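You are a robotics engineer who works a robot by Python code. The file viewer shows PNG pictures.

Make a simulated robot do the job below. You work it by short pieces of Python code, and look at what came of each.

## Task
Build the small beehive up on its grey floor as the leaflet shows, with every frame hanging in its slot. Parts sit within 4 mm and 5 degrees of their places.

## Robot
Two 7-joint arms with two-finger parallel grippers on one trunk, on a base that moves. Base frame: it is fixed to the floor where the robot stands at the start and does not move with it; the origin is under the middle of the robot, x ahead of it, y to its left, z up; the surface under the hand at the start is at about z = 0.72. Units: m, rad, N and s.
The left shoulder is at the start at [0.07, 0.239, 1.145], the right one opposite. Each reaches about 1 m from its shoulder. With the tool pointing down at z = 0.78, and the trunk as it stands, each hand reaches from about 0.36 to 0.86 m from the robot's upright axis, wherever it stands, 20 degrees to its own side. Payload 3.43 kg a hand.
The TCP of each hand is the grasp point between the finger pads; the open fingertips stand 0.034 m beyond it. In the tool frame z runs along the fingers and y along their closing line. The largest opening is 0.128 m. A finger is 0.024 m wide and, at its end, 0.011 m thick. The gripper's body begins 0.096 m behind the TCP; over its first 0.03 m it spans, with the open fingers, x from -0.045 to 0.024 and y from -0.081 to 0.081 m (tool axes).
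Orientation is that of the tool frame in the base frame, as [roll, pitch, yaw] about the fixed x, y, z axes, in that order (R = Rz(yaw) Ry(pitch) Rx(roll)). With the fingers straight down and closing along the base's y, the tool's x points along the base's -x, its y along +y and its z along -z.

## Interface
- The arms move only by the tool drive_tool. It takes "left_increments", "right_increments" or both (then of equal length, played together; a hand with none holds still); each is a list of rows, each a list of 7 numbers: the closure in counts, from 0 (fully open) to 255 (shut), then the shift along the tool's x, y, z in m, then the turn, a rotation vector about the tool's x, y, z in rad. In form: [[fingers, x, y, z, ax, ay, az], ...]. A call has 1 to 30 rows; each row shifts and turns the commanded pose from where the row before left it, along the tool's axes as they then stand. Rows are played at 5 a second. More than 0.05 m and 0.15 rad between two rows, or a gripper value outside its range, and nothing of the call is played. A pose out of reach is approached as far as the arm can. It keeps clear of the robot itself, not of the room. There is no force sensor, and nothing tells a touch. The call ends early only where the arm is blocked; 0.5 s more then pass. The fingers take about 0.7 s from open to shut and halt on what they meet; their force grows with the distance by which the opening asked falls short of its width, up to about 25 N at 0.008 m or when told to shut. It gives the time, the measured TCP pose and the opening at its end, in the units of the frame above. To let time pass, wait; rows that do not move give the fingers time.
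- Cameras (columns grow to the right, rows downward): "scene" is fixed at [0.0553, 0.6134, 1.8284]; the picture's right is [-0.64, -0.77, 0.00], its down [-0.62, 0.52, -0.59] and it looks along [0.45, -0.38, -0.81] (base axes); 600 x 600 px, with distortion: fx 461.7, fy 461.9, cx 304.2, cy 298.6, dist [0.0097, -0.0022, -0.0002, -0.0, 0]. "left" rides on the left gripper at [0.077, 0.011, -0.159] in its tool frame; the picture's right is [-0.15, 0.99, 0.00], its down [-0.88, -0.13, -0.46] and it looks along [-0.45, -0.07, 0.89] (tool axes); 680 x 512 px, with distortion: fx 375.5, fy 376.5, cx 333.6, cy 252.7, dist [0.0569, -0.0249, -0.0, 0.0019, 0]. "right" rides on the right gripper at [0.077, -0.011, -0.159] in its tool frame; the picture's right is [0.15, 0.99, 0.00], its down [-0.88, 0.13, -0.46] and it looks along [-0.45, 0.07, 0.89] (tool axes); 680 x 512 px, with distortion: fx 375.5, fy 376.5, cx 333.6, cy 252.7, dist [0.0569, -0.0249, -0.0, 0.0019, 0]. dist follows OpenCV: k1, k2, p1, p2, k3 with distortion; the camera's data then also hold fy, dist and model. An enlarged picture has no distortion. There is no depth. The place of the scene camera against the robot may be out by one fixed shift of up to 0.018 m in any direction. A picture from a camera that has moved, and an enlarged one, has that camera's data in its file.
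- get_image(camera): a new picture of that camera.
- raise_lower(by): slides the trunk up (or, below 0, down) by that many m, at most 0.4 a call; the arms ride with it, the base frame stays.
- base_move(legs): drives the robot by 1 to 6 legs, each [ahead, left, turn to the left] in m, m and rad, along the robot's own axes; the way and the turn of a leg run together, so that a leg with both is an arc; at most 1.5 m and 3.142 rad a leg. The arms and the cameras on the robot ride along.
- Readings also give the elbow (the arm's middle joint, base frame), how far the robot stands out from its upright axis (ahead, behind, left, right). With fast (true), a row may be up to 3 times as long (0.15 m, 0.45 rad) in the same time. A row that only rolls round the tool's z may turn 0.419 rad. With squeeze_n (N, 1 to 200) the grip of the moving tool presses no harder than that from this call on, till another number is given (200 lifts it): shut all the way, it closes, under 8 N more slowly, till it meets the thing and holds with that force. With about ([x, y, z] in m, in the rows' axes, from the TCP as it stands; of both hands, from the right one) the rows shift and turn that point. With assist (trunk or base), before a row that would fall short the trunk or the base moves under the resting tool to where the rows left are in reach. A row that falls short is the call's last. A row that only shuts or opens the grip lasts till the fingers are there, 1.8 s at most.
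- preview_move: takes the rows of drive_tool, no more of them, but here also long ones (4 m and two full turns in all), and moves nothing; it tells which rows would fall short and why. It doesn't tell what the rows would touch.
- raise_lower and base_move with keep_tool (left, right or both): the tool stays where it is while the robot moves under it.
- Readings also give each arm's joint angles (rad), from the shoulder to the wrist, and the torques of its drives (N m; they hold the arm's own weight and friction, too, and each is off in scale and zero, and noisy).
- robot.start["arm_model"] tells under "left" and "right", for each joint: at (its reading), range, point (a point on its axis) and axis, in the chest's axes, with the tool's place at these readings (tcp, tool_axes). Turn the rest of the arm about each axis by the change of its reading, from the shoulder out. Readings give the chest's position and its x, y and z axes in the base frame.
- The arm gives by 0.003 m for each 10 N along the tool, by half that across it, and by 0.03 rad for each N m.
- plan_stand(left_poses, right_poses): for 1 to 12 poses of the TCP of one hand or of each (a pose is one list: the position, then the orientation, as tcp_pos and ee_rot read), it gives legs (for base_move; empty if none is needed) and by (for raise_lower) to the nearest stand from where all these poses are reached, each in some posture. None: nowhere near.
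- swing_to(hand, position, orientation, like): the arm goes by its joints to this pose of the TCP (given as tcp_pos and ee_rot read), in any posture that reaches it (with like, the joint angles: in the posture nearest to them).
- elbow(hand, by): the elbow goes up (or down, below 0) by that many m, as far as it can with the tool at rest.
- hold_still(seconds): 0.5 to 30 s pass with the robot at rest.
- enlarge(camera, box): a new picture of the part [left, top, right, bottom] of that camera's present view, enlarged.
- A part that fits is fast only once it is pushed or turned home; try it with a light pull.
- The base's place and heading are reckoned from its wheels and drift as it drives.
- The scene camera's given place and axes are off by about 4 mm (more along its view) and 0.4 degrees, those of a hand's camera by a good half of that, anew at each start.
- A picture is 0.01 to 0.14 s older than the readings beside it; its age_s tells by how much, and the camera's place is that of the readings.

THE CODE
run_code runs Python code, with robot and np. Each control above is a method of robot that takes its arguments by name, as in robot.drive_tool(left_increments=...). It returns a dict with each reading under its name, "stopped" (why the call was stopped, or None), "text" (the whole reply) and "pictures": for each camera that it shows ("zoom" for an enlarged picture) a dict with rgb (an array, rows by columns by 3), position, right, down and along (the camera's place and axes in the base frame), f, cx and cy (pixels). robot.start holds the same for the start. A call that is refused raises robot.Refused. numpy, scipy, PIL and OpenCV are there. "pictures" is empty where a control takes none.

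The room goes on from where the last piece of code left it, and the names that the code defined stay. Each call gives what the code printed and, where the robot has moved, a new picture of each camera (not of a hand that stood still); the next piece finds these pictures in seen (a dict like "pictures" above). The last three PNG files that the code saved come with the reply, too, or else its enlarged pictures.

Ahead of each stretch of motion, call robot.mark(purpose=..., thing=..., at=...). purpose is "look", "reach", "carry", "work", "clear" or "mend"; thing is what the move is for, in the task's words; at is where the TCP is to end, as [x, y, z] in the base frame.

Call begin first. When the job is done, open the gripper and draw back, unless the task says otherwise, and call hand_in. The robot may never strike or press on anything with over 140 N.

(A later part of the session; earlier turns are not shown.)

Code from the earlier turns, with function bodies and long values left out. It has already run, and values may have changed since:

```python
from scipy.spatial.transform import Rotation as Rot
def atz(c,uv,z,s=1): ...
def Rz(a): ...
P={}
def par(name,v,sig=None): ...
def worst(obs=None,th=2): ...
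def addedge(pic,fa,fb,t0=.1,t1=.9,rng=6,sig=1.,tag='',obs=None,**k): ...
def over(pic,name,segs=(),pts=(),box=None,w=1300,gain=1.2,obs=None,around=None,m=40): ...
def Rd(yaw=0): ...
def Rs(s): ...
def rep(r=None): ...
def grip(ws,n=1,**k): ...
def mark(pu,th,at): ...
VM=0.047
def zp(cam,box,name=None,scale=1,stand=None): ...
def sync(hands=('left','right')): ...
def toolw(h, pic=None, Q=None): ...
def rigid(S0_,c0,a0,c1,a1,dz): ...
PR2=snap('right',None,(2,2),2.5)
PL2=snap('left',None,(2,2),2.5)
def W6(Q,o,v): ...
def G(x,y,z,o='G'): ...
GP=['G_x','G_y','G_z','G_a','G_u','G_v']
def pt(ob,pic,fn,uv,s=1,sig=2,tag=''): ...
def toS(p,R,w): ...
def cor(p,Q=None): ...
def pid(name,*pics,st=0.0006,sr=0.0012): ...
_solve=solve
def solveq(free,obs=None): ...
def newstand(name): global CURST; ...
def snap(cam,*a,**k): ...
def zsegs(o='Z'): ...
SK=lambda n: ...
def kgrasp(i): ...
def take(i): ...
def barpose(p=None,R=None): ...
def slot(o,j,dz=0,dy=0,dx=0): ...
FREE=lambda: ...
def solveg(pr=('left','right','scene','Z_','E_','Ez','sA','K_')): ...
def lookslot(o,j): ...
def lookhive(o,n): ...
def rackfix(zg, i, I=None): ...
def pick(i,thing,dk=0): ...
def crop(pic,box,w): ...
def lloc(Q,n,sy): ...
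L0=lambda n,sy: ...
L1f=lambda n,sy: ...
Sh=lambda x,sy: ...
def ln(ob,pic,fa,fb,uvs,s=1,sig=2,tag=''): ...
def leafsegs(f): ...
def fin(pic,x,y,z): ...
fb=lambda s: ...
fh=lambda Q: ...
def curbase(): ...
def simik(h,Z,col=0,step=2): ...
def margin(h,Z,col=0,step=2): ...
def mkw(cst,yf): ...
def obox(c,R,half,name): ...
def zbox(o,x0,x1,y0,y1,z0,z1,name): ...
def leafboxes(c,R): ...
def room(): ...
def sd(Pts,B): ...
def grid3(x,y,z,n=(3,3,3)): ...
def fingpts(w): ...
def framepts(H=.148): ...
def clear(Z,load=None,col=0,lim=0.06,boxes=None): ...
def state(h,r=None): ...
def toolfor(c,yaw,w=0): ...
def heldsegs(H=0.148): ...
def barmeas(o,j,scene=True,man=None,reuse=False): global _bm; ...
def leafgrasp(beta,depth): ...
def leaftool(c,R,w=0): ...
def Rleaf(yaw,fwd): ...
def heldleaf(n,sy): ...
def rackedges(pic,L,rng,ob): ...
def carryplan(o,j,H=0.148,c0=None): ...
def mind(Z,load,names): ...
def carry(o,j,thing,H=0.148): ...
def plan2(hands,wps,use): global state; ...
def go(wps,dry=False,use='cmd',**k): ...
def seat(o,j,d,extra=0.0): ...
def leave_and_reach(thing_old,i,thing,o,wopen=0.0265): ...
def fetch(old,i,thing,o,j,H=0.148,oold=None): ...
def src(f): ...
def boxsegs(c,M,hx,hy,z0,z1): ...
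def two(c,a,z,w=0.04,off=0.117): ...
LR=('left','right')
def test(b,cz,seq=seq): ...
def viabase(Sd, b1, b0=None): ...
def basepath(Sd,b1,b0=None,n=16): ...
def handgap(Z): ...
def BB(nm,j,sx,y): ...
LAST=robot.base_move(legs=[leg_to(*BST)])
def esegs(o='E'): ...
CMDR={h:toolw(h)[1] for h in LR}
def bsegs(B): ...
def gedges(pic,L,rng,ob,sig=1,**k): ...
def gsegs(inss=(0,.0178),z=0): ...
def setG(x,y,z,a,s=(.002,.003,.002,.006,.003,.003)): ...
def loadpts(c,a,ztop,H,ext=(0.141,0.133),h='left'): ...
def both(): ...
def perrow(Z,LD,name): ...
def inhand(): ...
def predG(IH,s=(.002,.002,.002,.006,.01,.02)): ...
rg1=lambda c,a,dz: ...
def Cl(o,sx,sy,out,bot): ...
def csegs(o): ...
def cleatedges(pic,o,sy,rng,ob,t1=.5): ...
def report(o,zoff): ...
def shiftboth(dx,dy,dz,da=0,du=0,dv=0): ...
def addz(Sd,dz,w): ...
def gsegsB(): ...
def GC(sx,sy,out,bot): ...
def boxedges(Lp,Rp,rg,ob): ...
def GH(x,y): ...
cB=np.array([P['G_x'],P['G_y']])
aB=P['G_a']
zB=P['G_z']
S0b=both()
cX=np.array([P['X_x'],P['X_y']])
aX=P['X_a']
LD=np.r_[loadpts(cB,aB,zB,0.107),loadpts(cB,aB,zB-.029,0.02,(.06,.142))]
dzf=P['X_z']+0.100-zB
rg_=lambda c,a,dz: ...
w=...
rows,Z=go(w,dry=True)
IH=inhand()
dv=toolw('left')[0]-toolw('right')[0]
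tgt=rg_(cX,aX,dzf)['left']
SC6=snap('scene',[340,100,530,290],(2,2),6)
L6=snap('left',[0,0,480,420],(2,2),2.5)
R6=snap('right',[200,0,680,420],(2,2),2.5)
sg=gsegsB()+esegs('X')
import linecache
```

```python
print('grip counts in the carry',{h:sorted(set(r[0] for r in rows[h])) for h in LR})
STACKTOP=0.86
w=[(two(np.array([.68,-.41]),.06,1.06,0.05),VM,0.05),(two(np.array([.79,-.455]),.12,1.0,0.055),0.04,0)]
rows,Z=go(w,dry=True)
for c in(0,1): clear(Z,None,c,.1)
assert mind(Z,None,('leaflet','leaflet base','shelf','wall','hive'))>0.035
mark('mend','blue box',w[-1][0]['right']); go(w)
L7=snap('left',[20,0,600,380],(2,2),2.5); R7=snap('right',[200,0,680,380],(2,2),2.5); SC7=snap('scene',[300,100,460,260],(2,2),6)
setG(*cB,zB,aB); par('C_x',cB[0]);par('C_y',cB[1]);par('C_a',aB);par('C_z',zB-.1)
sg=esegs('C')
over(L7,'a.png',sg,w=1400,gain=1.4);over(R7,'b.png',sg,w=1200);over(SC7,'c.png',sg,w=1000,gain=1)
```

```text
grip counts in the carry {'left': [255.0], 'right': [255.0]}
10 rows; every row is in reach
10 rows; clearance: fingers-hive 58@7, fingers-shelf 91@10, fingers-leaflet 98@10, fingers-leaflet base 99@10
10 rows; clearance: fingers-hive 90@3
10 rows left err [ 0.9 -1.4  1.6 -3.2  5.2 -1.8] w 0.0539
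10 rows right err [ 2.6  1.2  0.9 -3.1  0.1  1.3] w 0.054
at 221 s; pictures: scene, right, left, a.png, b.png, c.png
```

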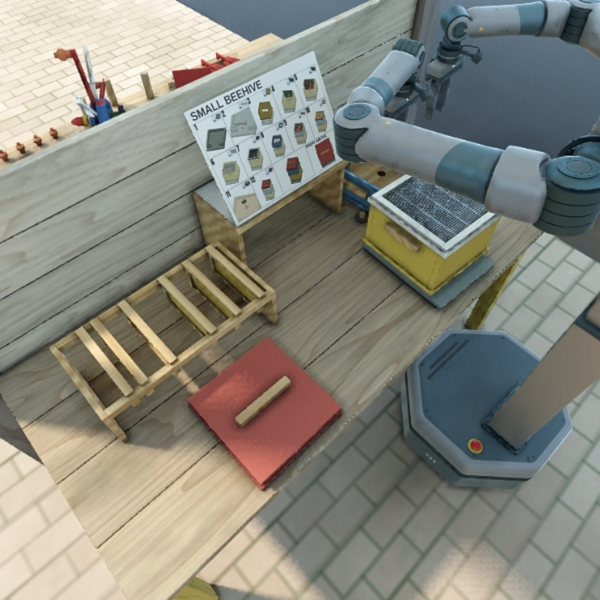

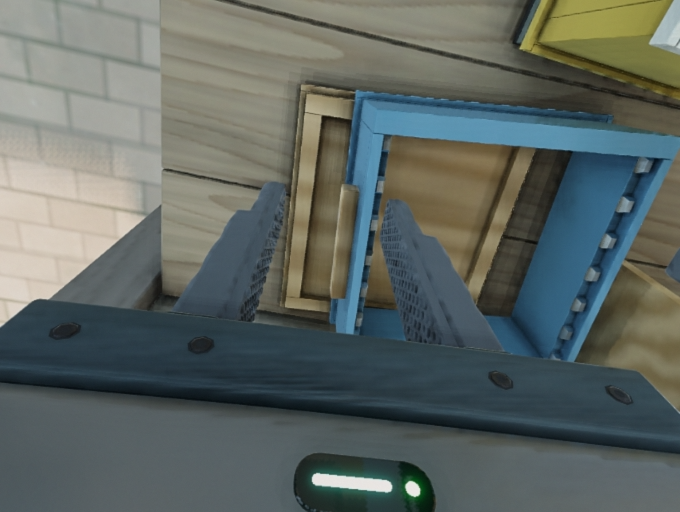

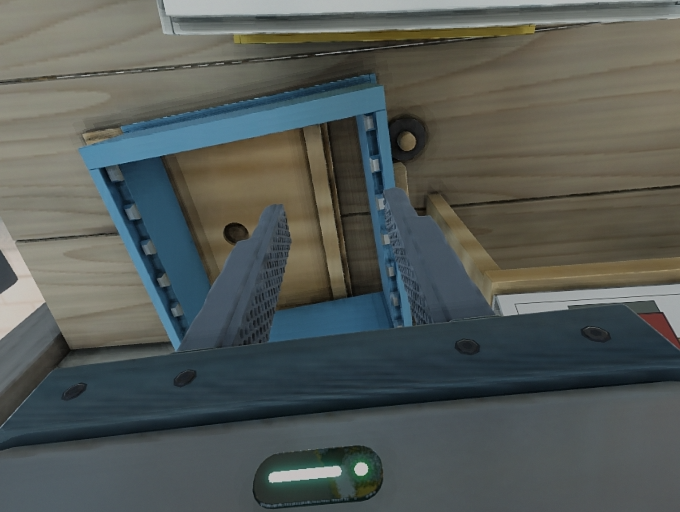

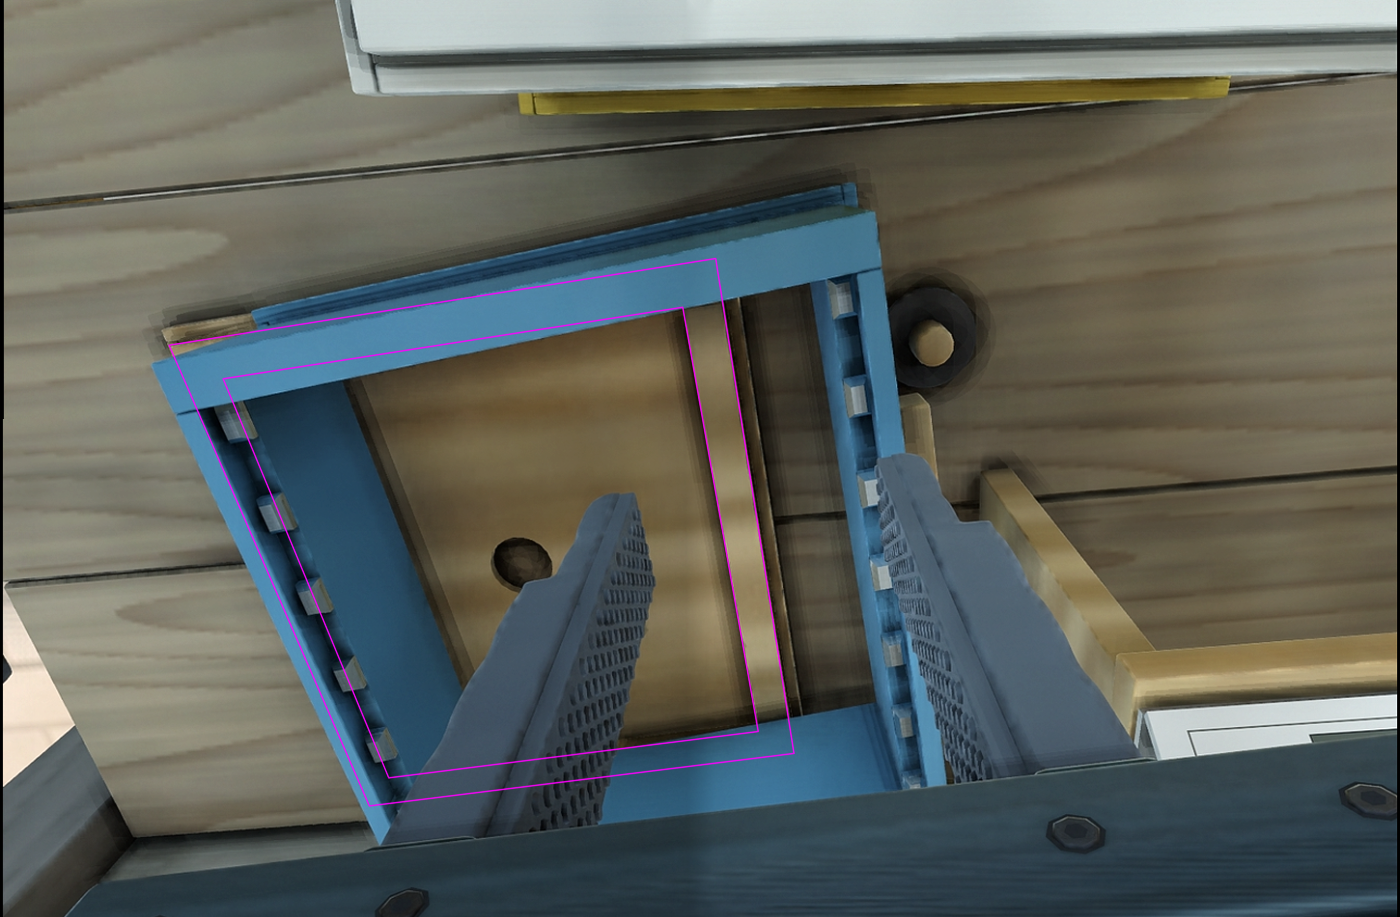

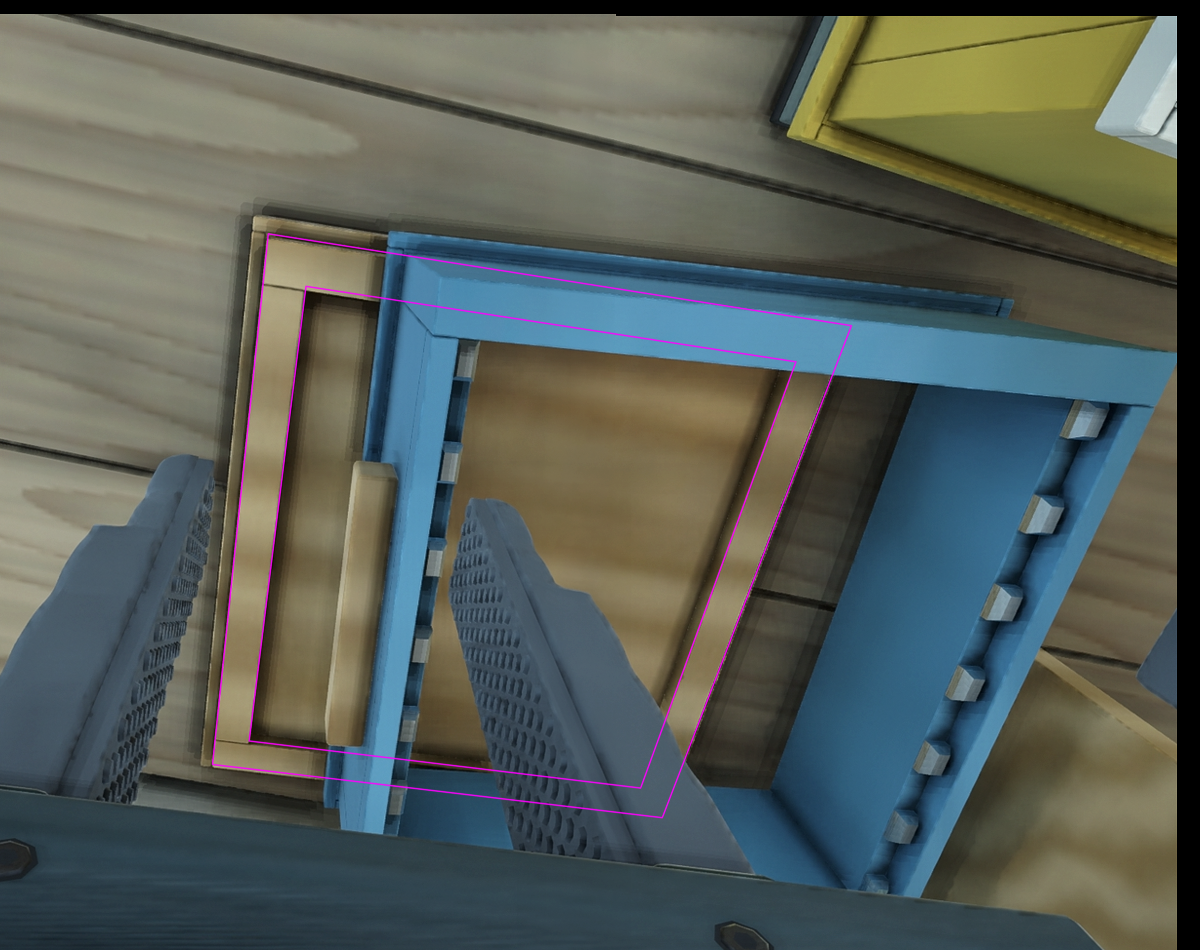

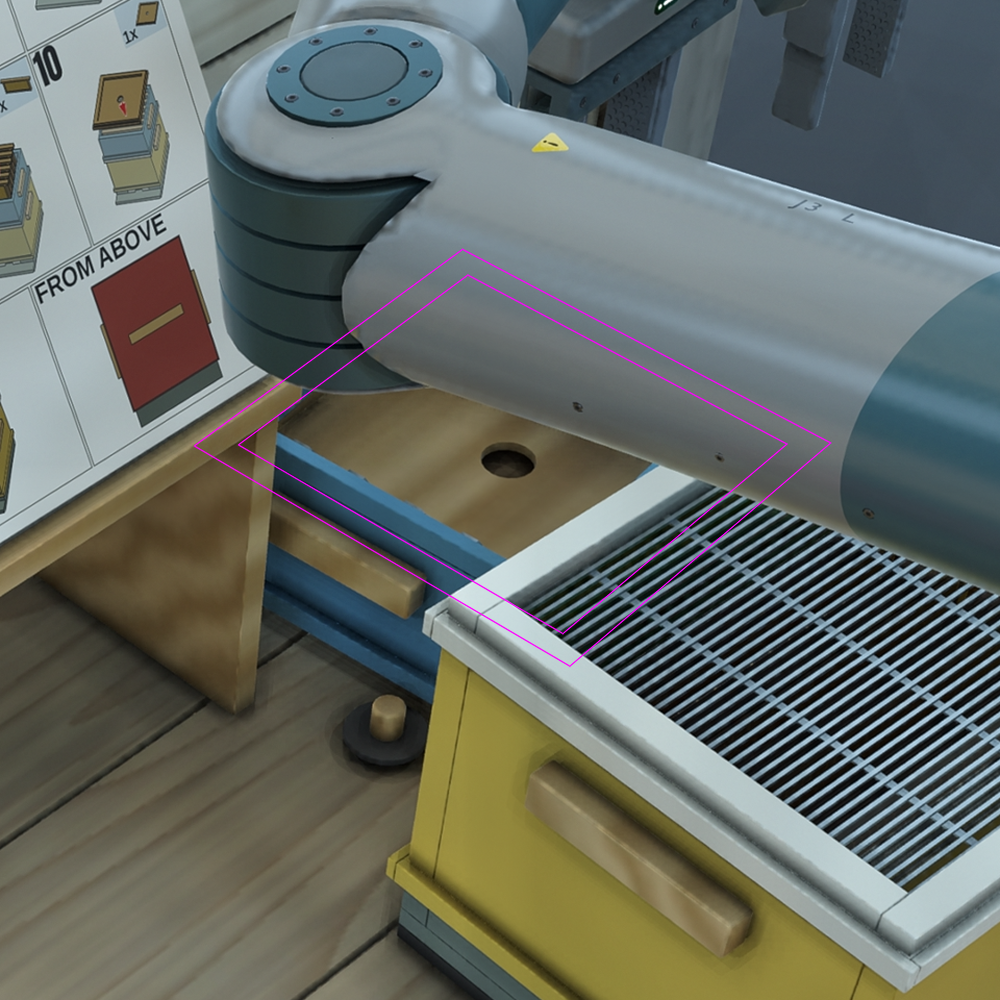

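```python
VL=over(L7,'a.png',w=1400); VR=over(R7,'b.png',w=1200)
hx,hy=P['hx'],P['hy']
setG(cB[0]-.005,cB[1]+.06,zB+.003,aB+.01,(.03,.03,.02,.1,.1,.1)); ob=[]
pt(ob,VL,G(-hx,hy,0),(876,209),1,3);pt(ob,VL,G(-hx,-hy,0),(152,364),1,3);pt(ob,VL,G(-hx+.0178,hy,0),(881,268),1,3);pt(ob,VL,G(-hx+.0178,-hy,0),(177,413),1,3)
pt(ob,VR,G(-hx,-hy,0),(441,278),1,3);pt(ob,VR,G(-hx+.0178,-hy,0),(433,335),1,3);pt(ob,VR,G(-hx+.0178,hy,0),(1150,405),1,3)
ln(ob,VR,G(-hx,hy,0),G(hx,hy,0),[(1150,405),(922,895)],1,3); ln(ob,VL,G(-hx,-hy,0),G(hx,-hy,0),[(177,413),(384,842)],1,3)
ln(ob,VR,G(-hx,-hy,0),G(hx,-hy,0),[(433,335),(366,825)],1,3)
pt(ob,VR,G(hx-.0178,hy-.0178,-.1),(773,790),1,3); pt(ob,VL,G(hx-.0178,hy-.0178,-.1),(876,704),1,3)
_solve(GP,ob); worst(ob)
kL=pid('L7',L7,st=.001); kR=pid('R7',R7,st=.001)
for rg in(6,3):
    ob=[]
    gedges(L7,[('R',0,0,.1,.7),('F',.0178,0,.1,.9),('L',0,0,.03,.15),('F',0,0,.03,.2)],rg,ob); gedges(R7,[('L',0,0,.1,.75),('F',.0178,0,.1,.9),('R',.0089,0,.1,.75),('F',0,0,.85,.95)],rg,ob)
    gedges(R7,[('L',.0178,-.1,.2,.9),('B',.0178,-.1,.8,.92)],rg,ob); gedges(L7,[('R',.0178,-.1,.2,.7),('B',.0178,-.1,.5,.9)],rg,ob)
    gedges(R7,[('F',-.0067,-.107,.05,.95)],rg,ob); gedges(L7,[('F',-.0067,-.107,.05,.95)],rg,ob)
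    solveq(GP+kL+kR,ob)
worst(ob)
sg=gsegsB()+gsegs((.0178,),-.1)+gsegs((-.0067,),-.107)
over(L7,'a.png',sg,w=1400,gain=1.4,obs=ob);over(R7,'b.png',sg,w=1200,obs=ob);over(SC7,'c.png',sg,w=900,gain=1)
print([G(sx*(hx+.0067),sy*(hy+.0067),-.107)(P).round(4) for sx in(-1,1) for sy in(-1,1)])
print('in board frame',Rz(-aB)@(np.array([P['G_x'],P['G_y'],P['G_z']])-[*cB,zB]))
```

```text
rms 0.56 G_x=0.8712(0.4); G_y=-0.4013(0.4); G_z=0.8452(0.7); G_a=0.1685(2.3); G_u=-0.0376(5.3); G_v=-0.0426(5.4)
rms 0.6 G_x=0.8711; G_y=-0.4022; G_z=0.8462; G_a=0.1659; G_u=-0.0318; G_v=-0.0306
rms 0.65 G_x=0.8711; G_y=-0.4022; G_z=0.8462; G_a=0.1657; G_u=-0.0317; G_v=-0.0303
[array([ 0.7576, -0.5595,  0.7406]), array([ 0.714 , -0.2981,  0.731 ]), array([ 1.0347, -0.5131,  0.7475]), array([ 0.9911, -0.2516,  0.7379])]
in board frame [-0.0107  0.0657  0.0054]
at 221 s; pictures: a.png, b.png, c.png
```

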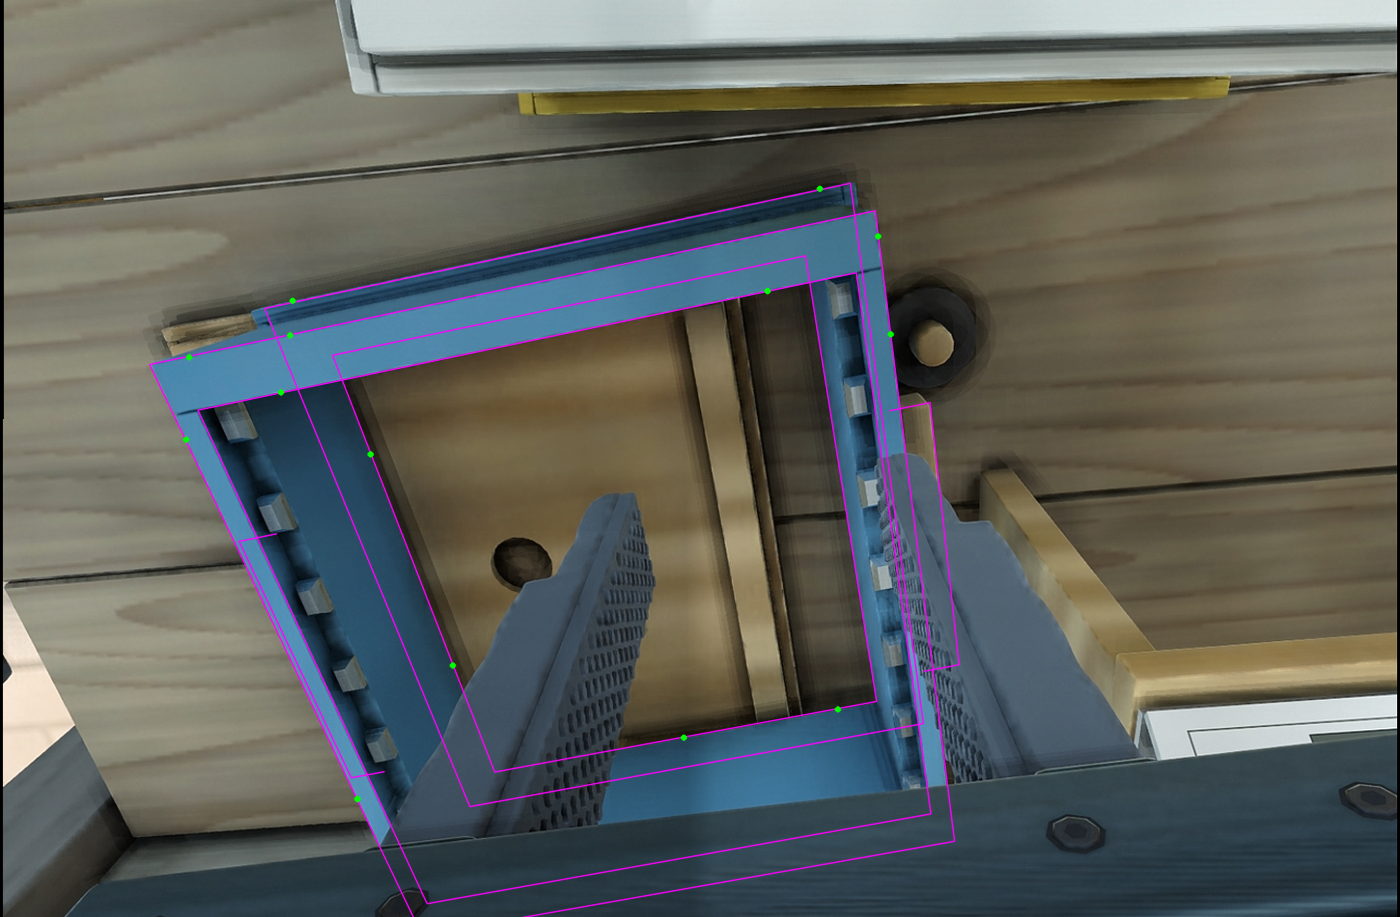

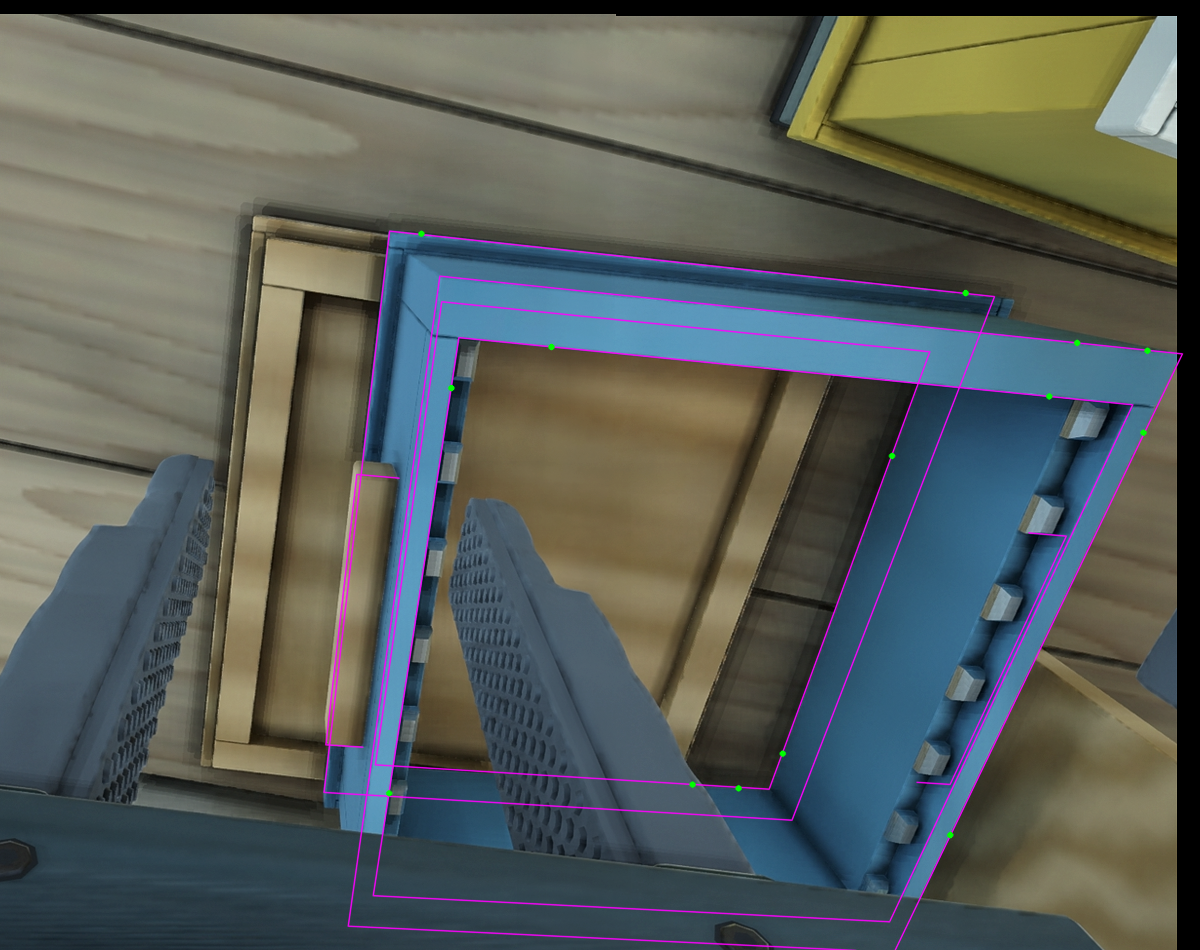

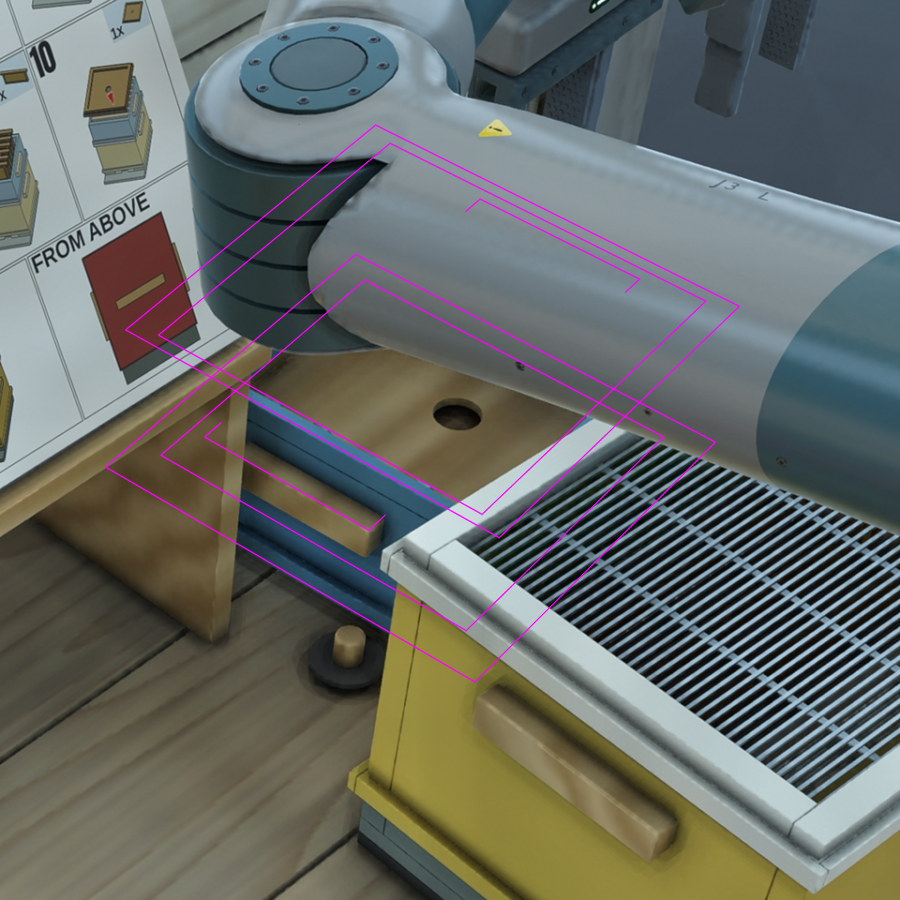

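```python
GB={k:P[k] for k in GP}
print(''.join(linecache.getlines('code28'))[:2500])
for nm,pic,h in(('PL2',PL2,'left'),('PR2',PR2,'right')): print(nm,toolw(h,pic)[0],pic['rgb'].shape)
pl,pr=toolw('left',PL2)[0],toolw('right',PR2)[0]; c=(pl+pr)/2; dv=pl-pr
setG(c[0],c[1],c[2]-.009,np.arctan2(-dv[0],dv[1]),(.005,.003,.01,.01,.03,.03))
over(PL2,'a.png',gsegsB(),w=1200,gain=1.3);over(PR2,'b.png',gsegsB(),w=1200)
P.update(GB)
```

```text
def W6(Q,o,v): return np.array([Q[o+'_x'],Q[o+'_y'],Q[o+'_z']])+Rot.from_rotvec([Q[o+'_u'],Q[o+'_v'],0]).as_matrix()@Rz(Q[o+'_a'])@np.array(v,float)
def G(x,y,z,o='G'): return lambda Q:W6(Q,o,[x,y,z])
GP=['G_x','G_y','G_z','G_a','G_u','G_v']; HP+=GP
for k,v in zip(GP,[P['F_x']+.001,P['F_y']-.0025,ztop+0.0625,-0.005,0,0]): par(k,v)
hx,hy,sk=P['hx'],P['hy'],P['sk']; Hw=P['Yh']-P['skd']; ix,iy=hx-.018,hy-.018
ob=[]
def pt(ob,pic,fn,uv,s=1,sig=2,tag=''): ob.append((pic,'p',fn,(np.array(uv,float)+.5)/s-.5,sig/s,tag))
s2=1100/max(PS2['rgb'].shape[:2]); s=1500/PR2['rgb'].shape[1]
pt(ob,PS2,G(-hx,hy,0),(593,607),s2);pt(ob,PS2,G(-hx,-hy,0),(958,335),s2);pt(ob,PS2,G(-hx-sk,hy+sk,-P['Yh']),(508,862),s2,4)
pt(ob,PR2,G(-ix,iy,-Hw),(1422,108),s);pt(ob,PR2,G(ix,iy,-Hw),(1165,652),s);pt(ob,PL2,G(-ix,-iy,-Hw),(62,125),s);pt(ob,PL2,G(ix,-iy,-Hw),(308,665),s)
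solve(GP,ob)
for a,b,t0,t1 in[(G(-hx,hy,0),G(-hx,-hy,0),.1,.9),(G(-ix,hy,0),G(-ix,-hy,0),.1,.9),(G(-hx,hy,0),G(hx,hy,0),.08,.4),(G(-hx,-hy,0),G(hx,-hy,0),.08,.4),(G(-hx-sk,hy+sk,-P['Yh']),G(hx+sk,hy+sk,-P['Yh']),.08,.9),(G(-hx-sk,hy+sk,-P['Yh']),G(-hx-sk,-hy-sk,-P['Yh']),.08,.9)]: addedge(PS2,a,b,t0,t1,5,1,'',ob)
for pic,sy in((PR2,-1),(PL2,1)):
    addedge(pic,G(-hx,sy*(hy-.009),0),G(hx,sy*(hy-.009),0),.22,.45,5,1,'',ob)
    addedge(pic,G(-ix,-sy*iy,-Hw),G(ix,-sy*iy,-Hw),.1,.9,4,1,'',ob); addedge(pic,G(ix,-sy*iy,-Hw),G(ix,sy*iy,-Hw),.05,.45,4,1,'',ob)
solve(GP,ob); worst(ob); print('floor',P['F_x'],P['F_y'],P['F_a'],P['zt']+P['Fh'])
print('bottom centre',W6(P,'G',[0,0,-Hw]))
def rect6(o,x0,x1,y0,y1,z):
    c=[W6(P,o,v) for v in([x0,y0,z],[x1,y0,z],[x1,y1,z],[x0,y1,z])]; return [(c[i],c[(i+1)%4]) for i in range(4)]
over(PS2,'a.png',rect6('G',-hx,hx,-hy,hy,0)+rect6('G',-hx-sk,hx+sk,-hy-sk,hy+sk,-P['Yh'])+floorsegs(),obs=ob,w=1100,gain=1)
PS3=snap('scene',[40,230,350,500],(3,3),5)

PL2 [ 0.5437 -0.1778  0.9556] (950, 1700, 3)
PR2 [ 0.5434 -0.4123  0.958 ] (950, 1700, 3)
at 221 s; pictures: a.png, b.png
```

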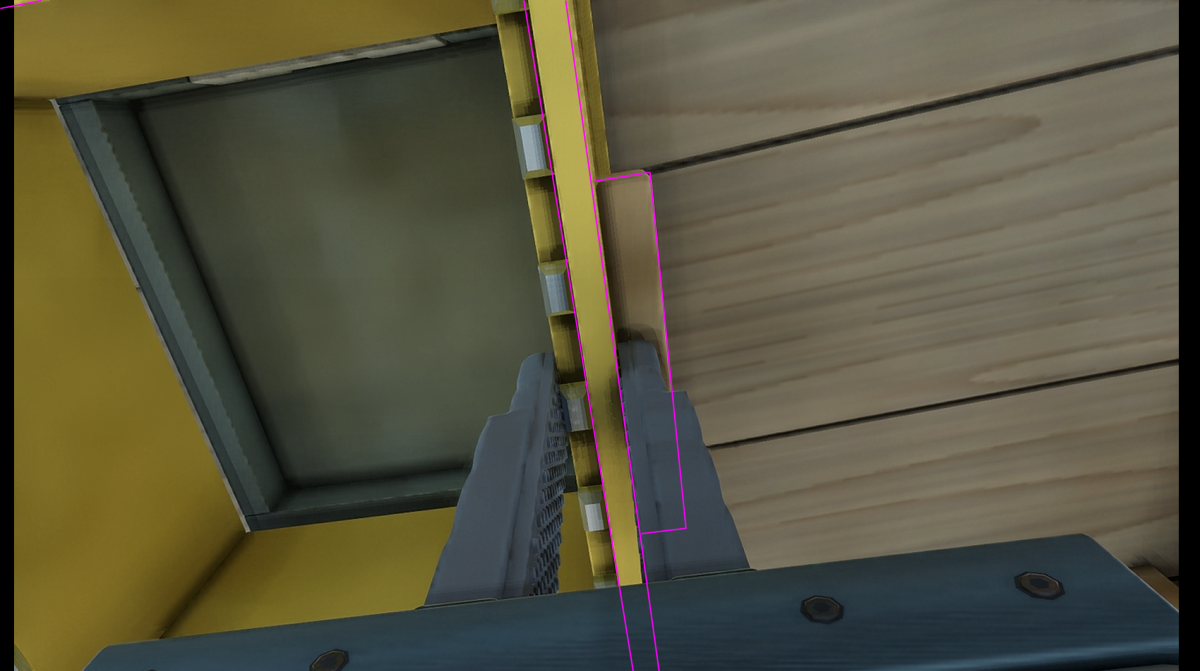

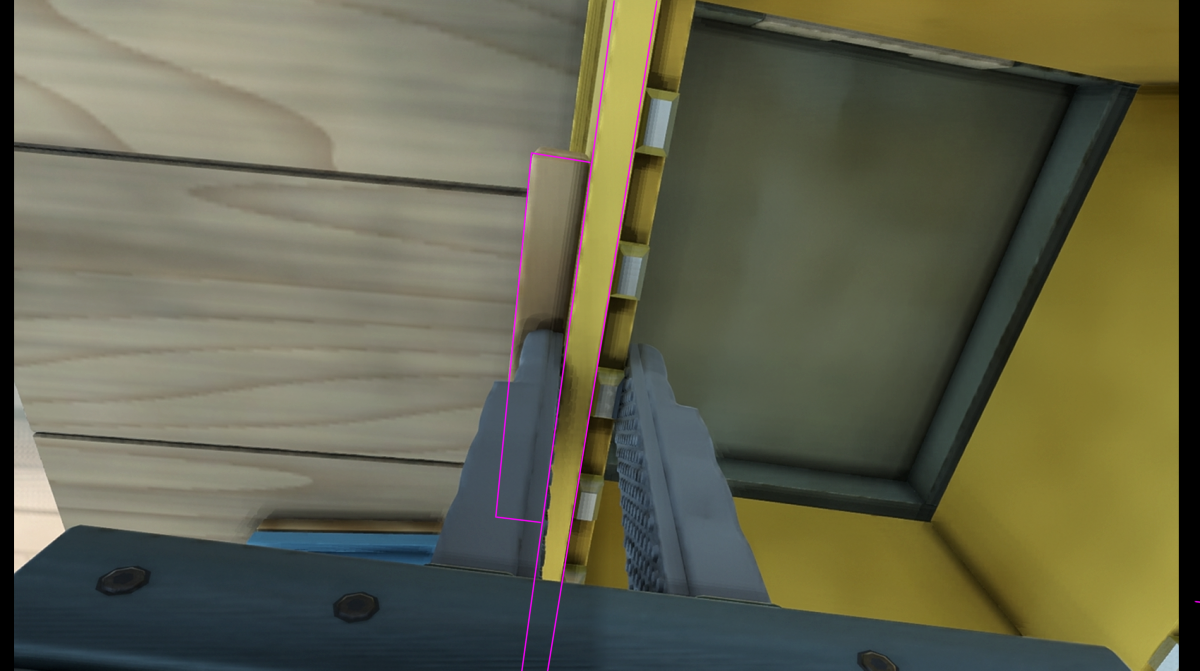

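```python
def Gpose(v,w,o='G'):
    R=Rot.from_rotvec([P[o+'_u'],P[o+'_v'],0]).as_matrix()@Rz(P[o+'_a'])@Rd(0); return toS(W6(P,o,v),R,w)
YC=0.125; ZC=-0.024
gR=Gpose([0,-YC,ZC],0.06); print(gR)
w=[({'right':Gpose([-.01,-YC,0.10],0.06)},0.035,0.03),({'right':Gpose([0,-YC,0.05],0.06)},0.022,0.01),({'right':gR},0.018,0)]
rows,Z=go(w,dry=True); clear(Z,None,0,.1); print(margin('right',Z))
print('gap',handgap(np.c_[np.tile(state('left'),(len(Z),1)),Z]))
# where is the back wall really
print('wall foot',[atz(cor(VR),uv,P['zt']).round(3) for uv in((143,773),(325,797))],[atz(cor(VL),uv,P['zt']).round(3) for uv in((135,836),(370,826))])
```

```text
[ 0.8924 -0.5262  0.8267  0.1657 -0.0317 -0.0303  0.06  ]
11 rows; every row is in reach
11 rows; clearance: fingers-stack -69@11, hand-stack 59@11, fingers-table 73@11
(np.float64(0.41), np.float64(0.0), np.float64(1.16), array([ 1.25,  0.37, -1.59,  1.02, -1.8 ,  1.3 , -2.59]))
gap 0.028
wall foot [array([ 1.071, -0.611,  0.718]), array([ 1.06 , -0.506,  0.718])] [array([ 1.076, -0.74 ,  0.718]), array([ 1.072, -0.59 ,  0.718])]
at 221 s; pictures: scene
```

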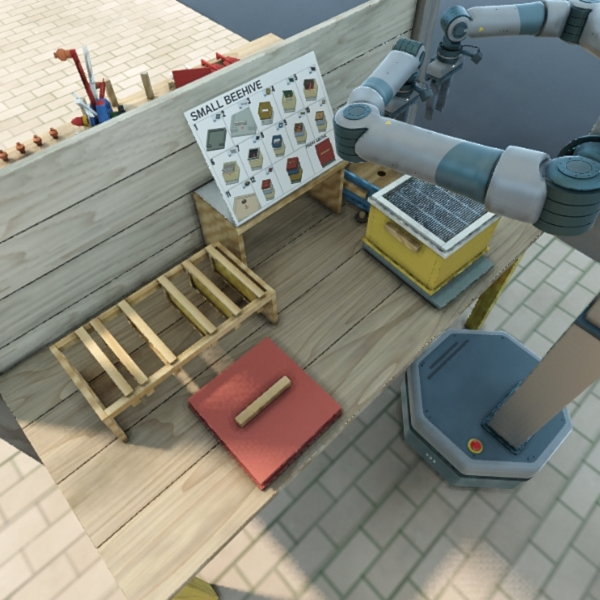

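```python
mark('mend','blue box',gR); go(w)
R8=snap('right',[200,0,680,420],(2,2),2.5); over(R8,'b.png',gsegsB(),w=1000); print(LAST['right_joint torques'])
```

```text
11 rows right err [-1.6 -0.1 -0.8 -2.6  4.9 -3.6] w 0.0601
[28.93, 3.51, 8.46, 1.88, -0.09, 0.04, 0.11]
at 224 s; pictures: scene, right, b.png
```

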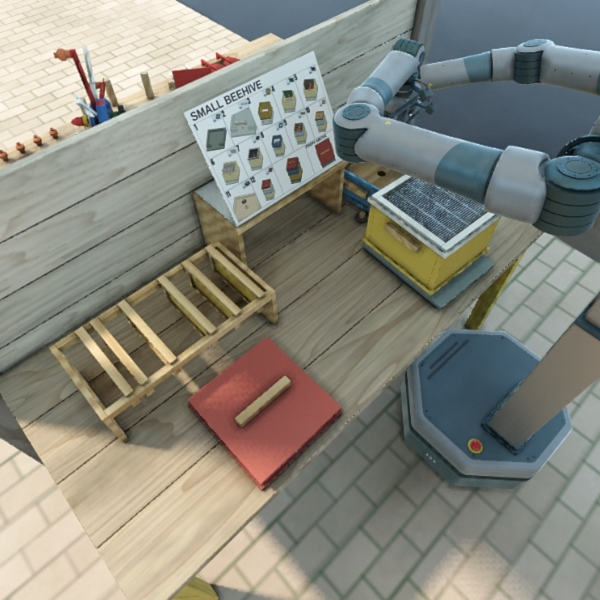

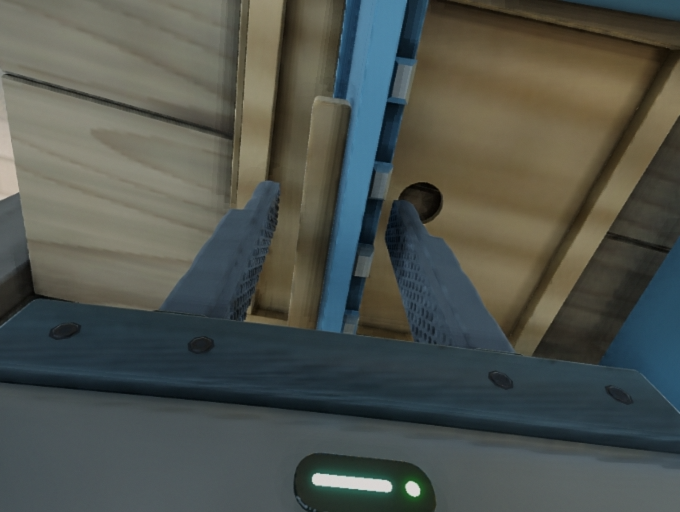

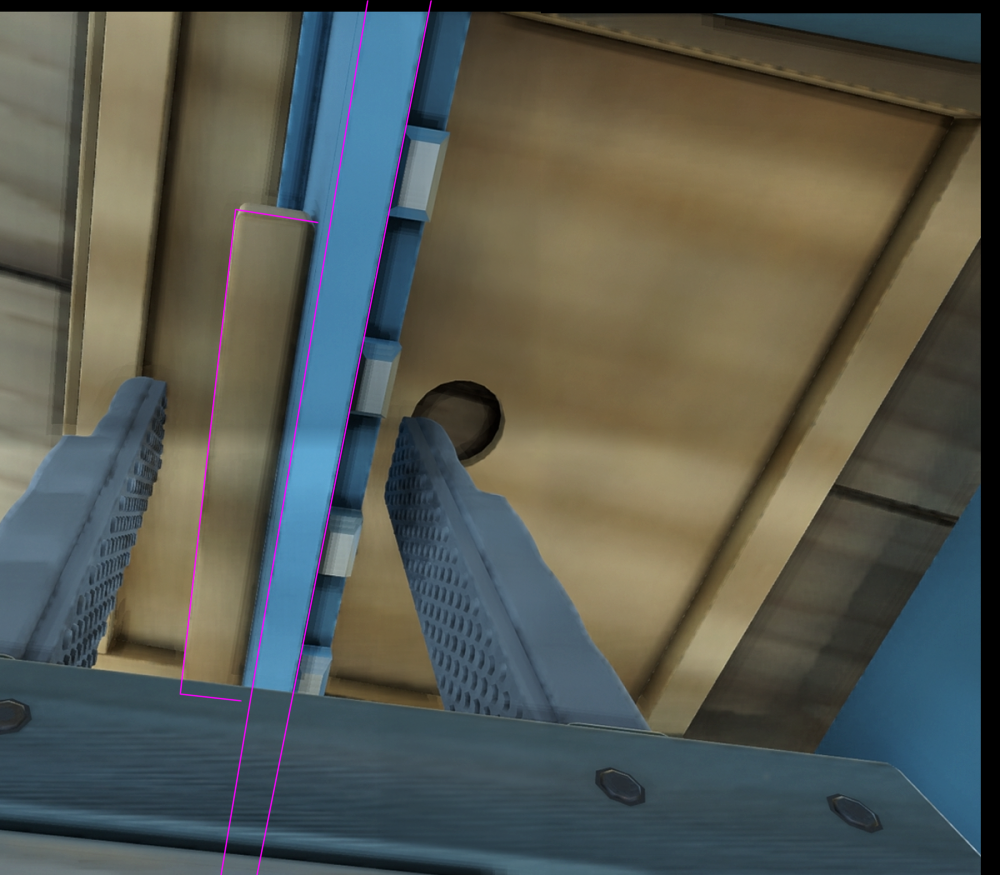

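```python
mark('mend','blue box',[0.905,-0.59,0.826]); grip({'right':0}); sync(['right'])
assert 0.031<LAST['right_grip_width']<0.037
pR,RR=toolw('right'); R0=Rot.from_rotvec([P['G_u'],P['G_v'],0]).as_matrix()@Rz(P['G_a']); c0=np.array([P['G_x'],P['G_y'],P['G_z']])
def holdR(c,a,u,v):
    M=Rot.from_rotvec([u,v,0]).as_matrix()@Rz(a)@R0.T; return toS(M@(pR-c0)+c,M@CMDR['right'],0.)
l0=state('left'); hovL=two(cB,aB,zB+.007+.034+.016,0.058,YC)['left']
w=[({'right':holdR(c0+[0,-.002,.005],P['G_a'],-.025,-.015)},0.006,0.003),
   ({'right':holdR(np.r_[(c0[:2]+cB)/2,zB+.0105],(P['G_a']+aB)/2,-.012,-.005),'left':l0+(hovL-l0)*[.55,.5,.25,.5,.5,.5,.5]},0.022,0.02),
   ({'right':holdR(np.r_[cB,zB+.0095],aB,-.005,0),'left':hovL},0.022,0)]
rows,Z=go(w,dry=True); clear(Z,None,0,.1); print('gap',handgap(Z))
assert mind(Z,None,('leaflet','leaflet base','shelf','wall','hive'))>0.028
go(w); print(LAST['right_joint torques'])
L9=snap('left',[0,0,480,420],(2,2),2.5); R9=snap('right',[200,0,680,420],(2,2),2.5)
setG(*cB,zB+.008,aB,(.004,.004,.004,.015,.03,.03))
over(L9,'a.png',gsegsB(),w=1000,gain=1.4);over(R9,'b.png',gsegsB(),w=1000)
```

```text
{'right': 0.0341}
9 rows; every row is in reach
9 rows; clearance: fingers-leaflet 75@5, fingers-hive 79@0, fingers-shelf 70@4, fingers-leaflet base 75@5, hand-leaflet 33@6, fingers-stack 4@9, hand-leaflet base 60@9, hand-shelf 64@9
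gap 0.063
9 rows left err [ 0.9 -1.6 -1.4  0.7 -1.2 -1.3] w 0.057
9 rows right err [  1.3   0.3  -3.4  -0.9 -21.6  -0.9] w 0.0338
[34.82, 4.07, 10.97, 2.29, 0.53, -0.48, 0.16]
at 228 s; pictures: scene, right, left, a.png, b.png
```

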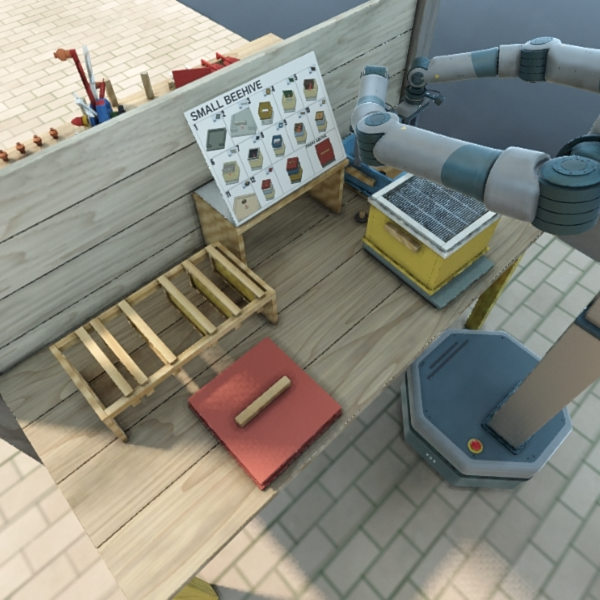

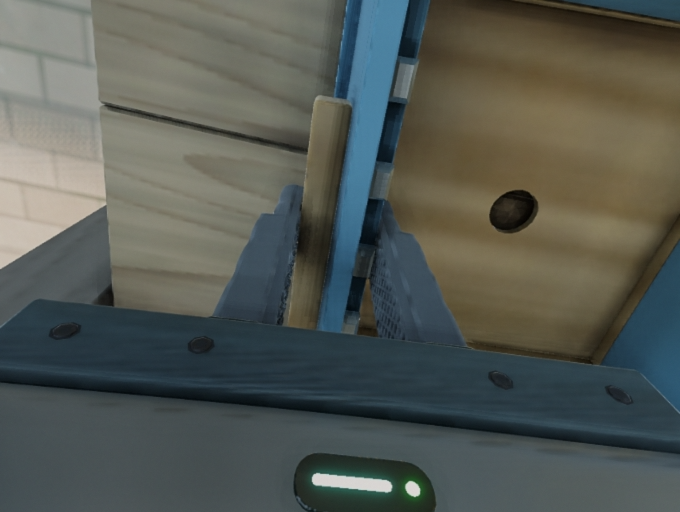

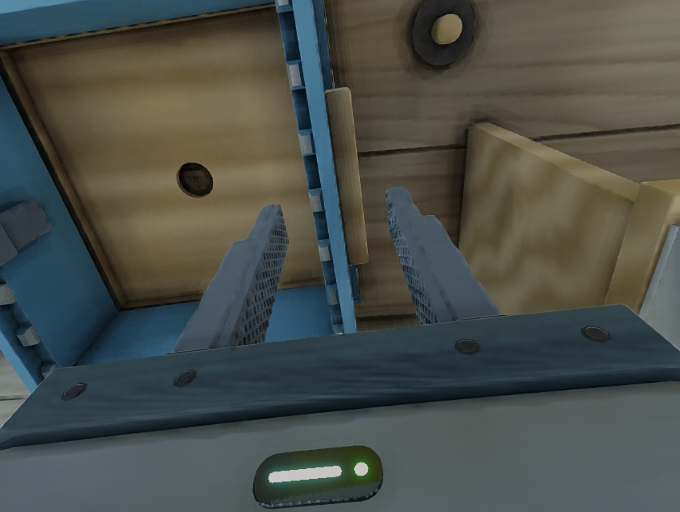

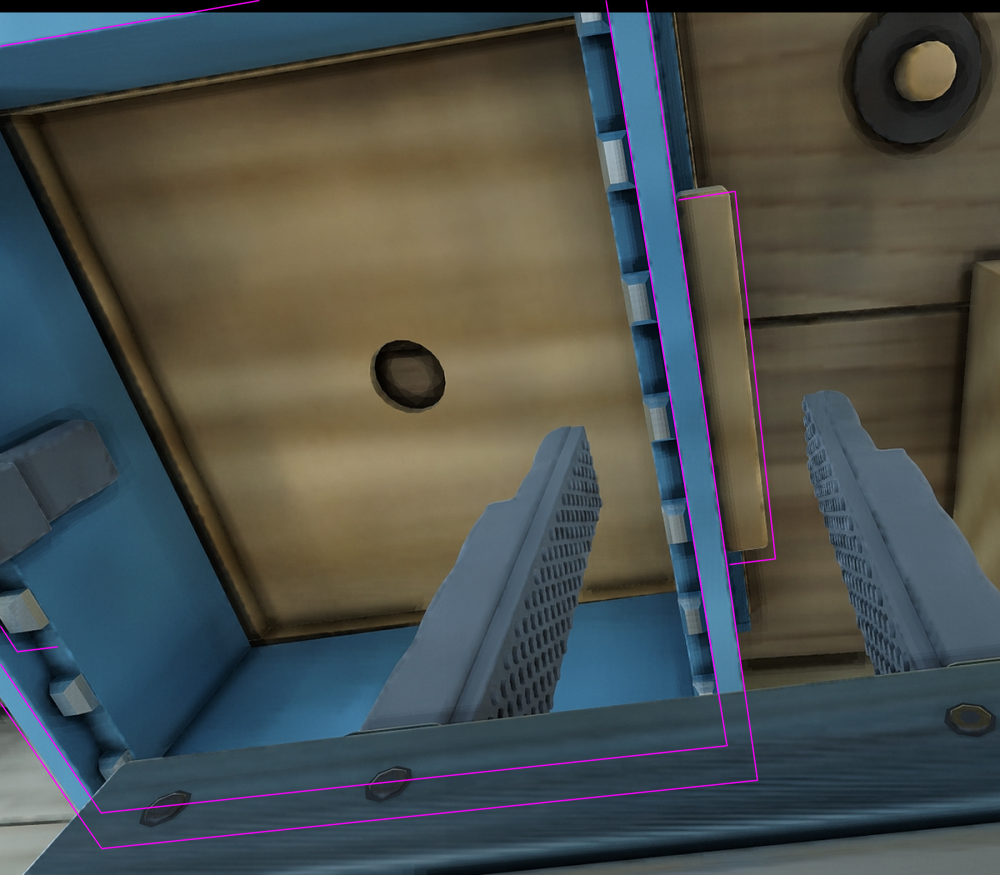

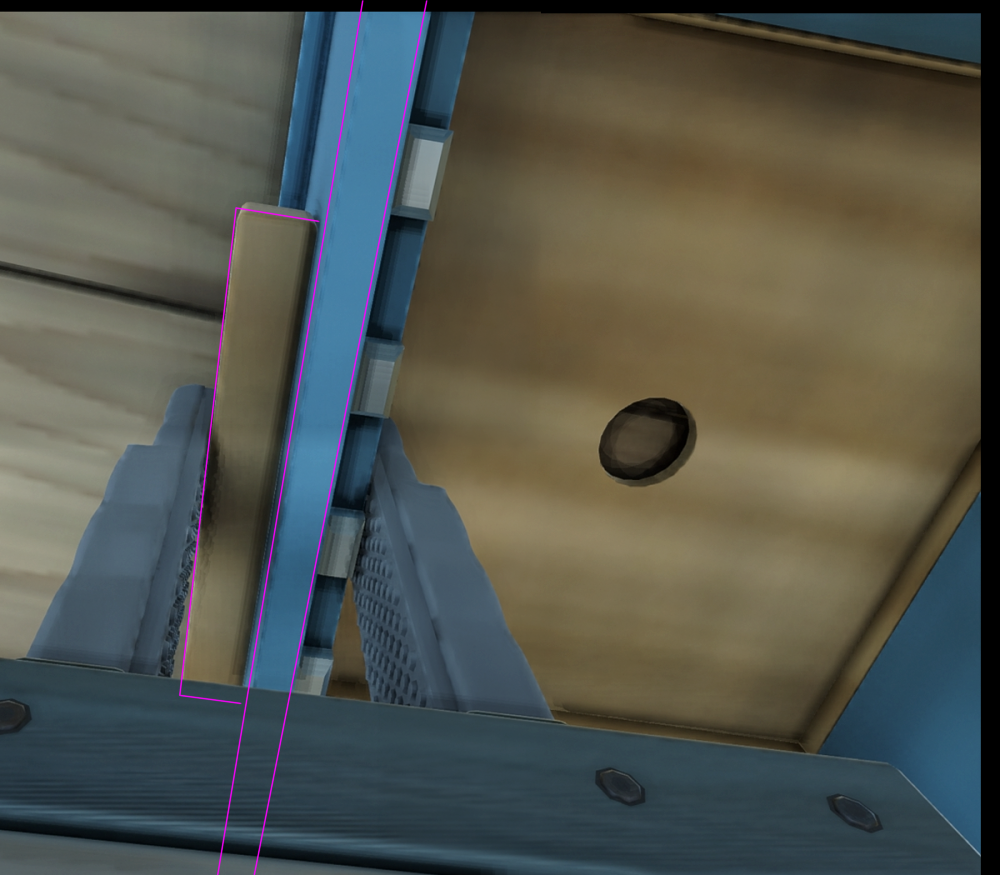

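```python
CMDR['right']=Rs(Z[-1,7:])
setG(*cB,zB+.003,aB,(.004,.004,.004,.015,.03,.03)); P['G_u']=-.025
kL=pid('L9',L9,st=.001); kR=pid('R9',R9,st=.001)
for rg in(7,4):
    ob=[]
    gedges(L9,[('L',0,0,.17,.9),('L',.0089,0,.17,.9),('R',0,0,.8,.92),('R',.0178,-.1,.1,.9),('B',.0178,-.1,.05,.35)],rg,ob); gedges(R9,[('R',.0089,0,.25,.68),('L',.0178,-.1,.55,.9)],rg,ob)
    addedge(L9,GC(-1,1,1,0),GC(1,1,1,0),.04,.9,rg+3,1,'cleat out',ob); addedge(L9,GC(1,1,0,0),GC(1,1,1,0),.2,.8,rg+4,1,'cleat rear',ob,n=6)
    addedge(R9,GC(-1,-1,1,0),GC(1,-1,1,0),.04,.3,rg,1,'cleat out',ob)
    addedge(L9,G(-P['hx']+.0178,-.02,0),G(-P['hx']+.0178,.03,0),.1,.7,rg,1.5,'front inner',ob)
    solveq(GP+kL+kR,ob)
worst(ob);print([round(P[k]*1000,1) for k in kL+kR])
over(L9,'a.png',gsegsB(),w=1000,gain=1.4,obs=ob)
gL=Gpose([0,YC,ZC],0.058); print(gL,state('left'),state('right'),Gpose([0,-YC,ZC],0))
gL[4]=-0.012
w=[({'left':gL+[0,0,.05,0,0,0,0]},0.012,0.01),({'left':gL},0.018,0)]
rows,Z=go(w,dry=True); clear(Z,None,0,.1)
```

```text
rms 0.74 G_x=0.8894; G_y=-0.4659; G_z=0.8440; G_a=0.1193; G_u=-0.0285; G_v=-0.0013
rms 0.76 G_x=0.8894; G_y=-0.4659; G_z=0.8439; G_a=0.1192; G_u=-0.0284; G_v=-0.0014
left GL0 [-2.5  0.3]
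[np.float64(-0.1), np.float64(0.4), np.float64(0.6), np.float64(-0.0), np.float64(-0.1), np.float64(0.1), np.float64(0.1), np.float64(-0.2), np.float64(-0.6), np.float64(0.0), np.float64(0.1), np.float64(-0.1)]
[ 0.8746 -0.3425  0.8164  0.1192 -0.0284 -0.0014  0.058 ] [ 0.8754 -0.3436  0.8963  0.1222 -0.0012 -0.0013  0.058 ] [ 0.9035 -0.59    0.8229  0.1198 -0.0252 -0.0021  0.    ] [ 0.9043 -0.5907  0.8235  0.1192 -0.0284 -0.0014  0.    ]
6 rows; every row is in reach
6 rows; clearance: hand-leaflet 35@2, hand-leaflet base 34@6, hand-shelf 29@4, fingers-leaflet 78@3, fingers-leaflet base 77@4, fingers-shelf 72@4, fingers-stack -59@5, hand-stack 52@6, fingers-table 64@6, hand-hive 89@6
at 228 s; pictures: scene, a.png
```

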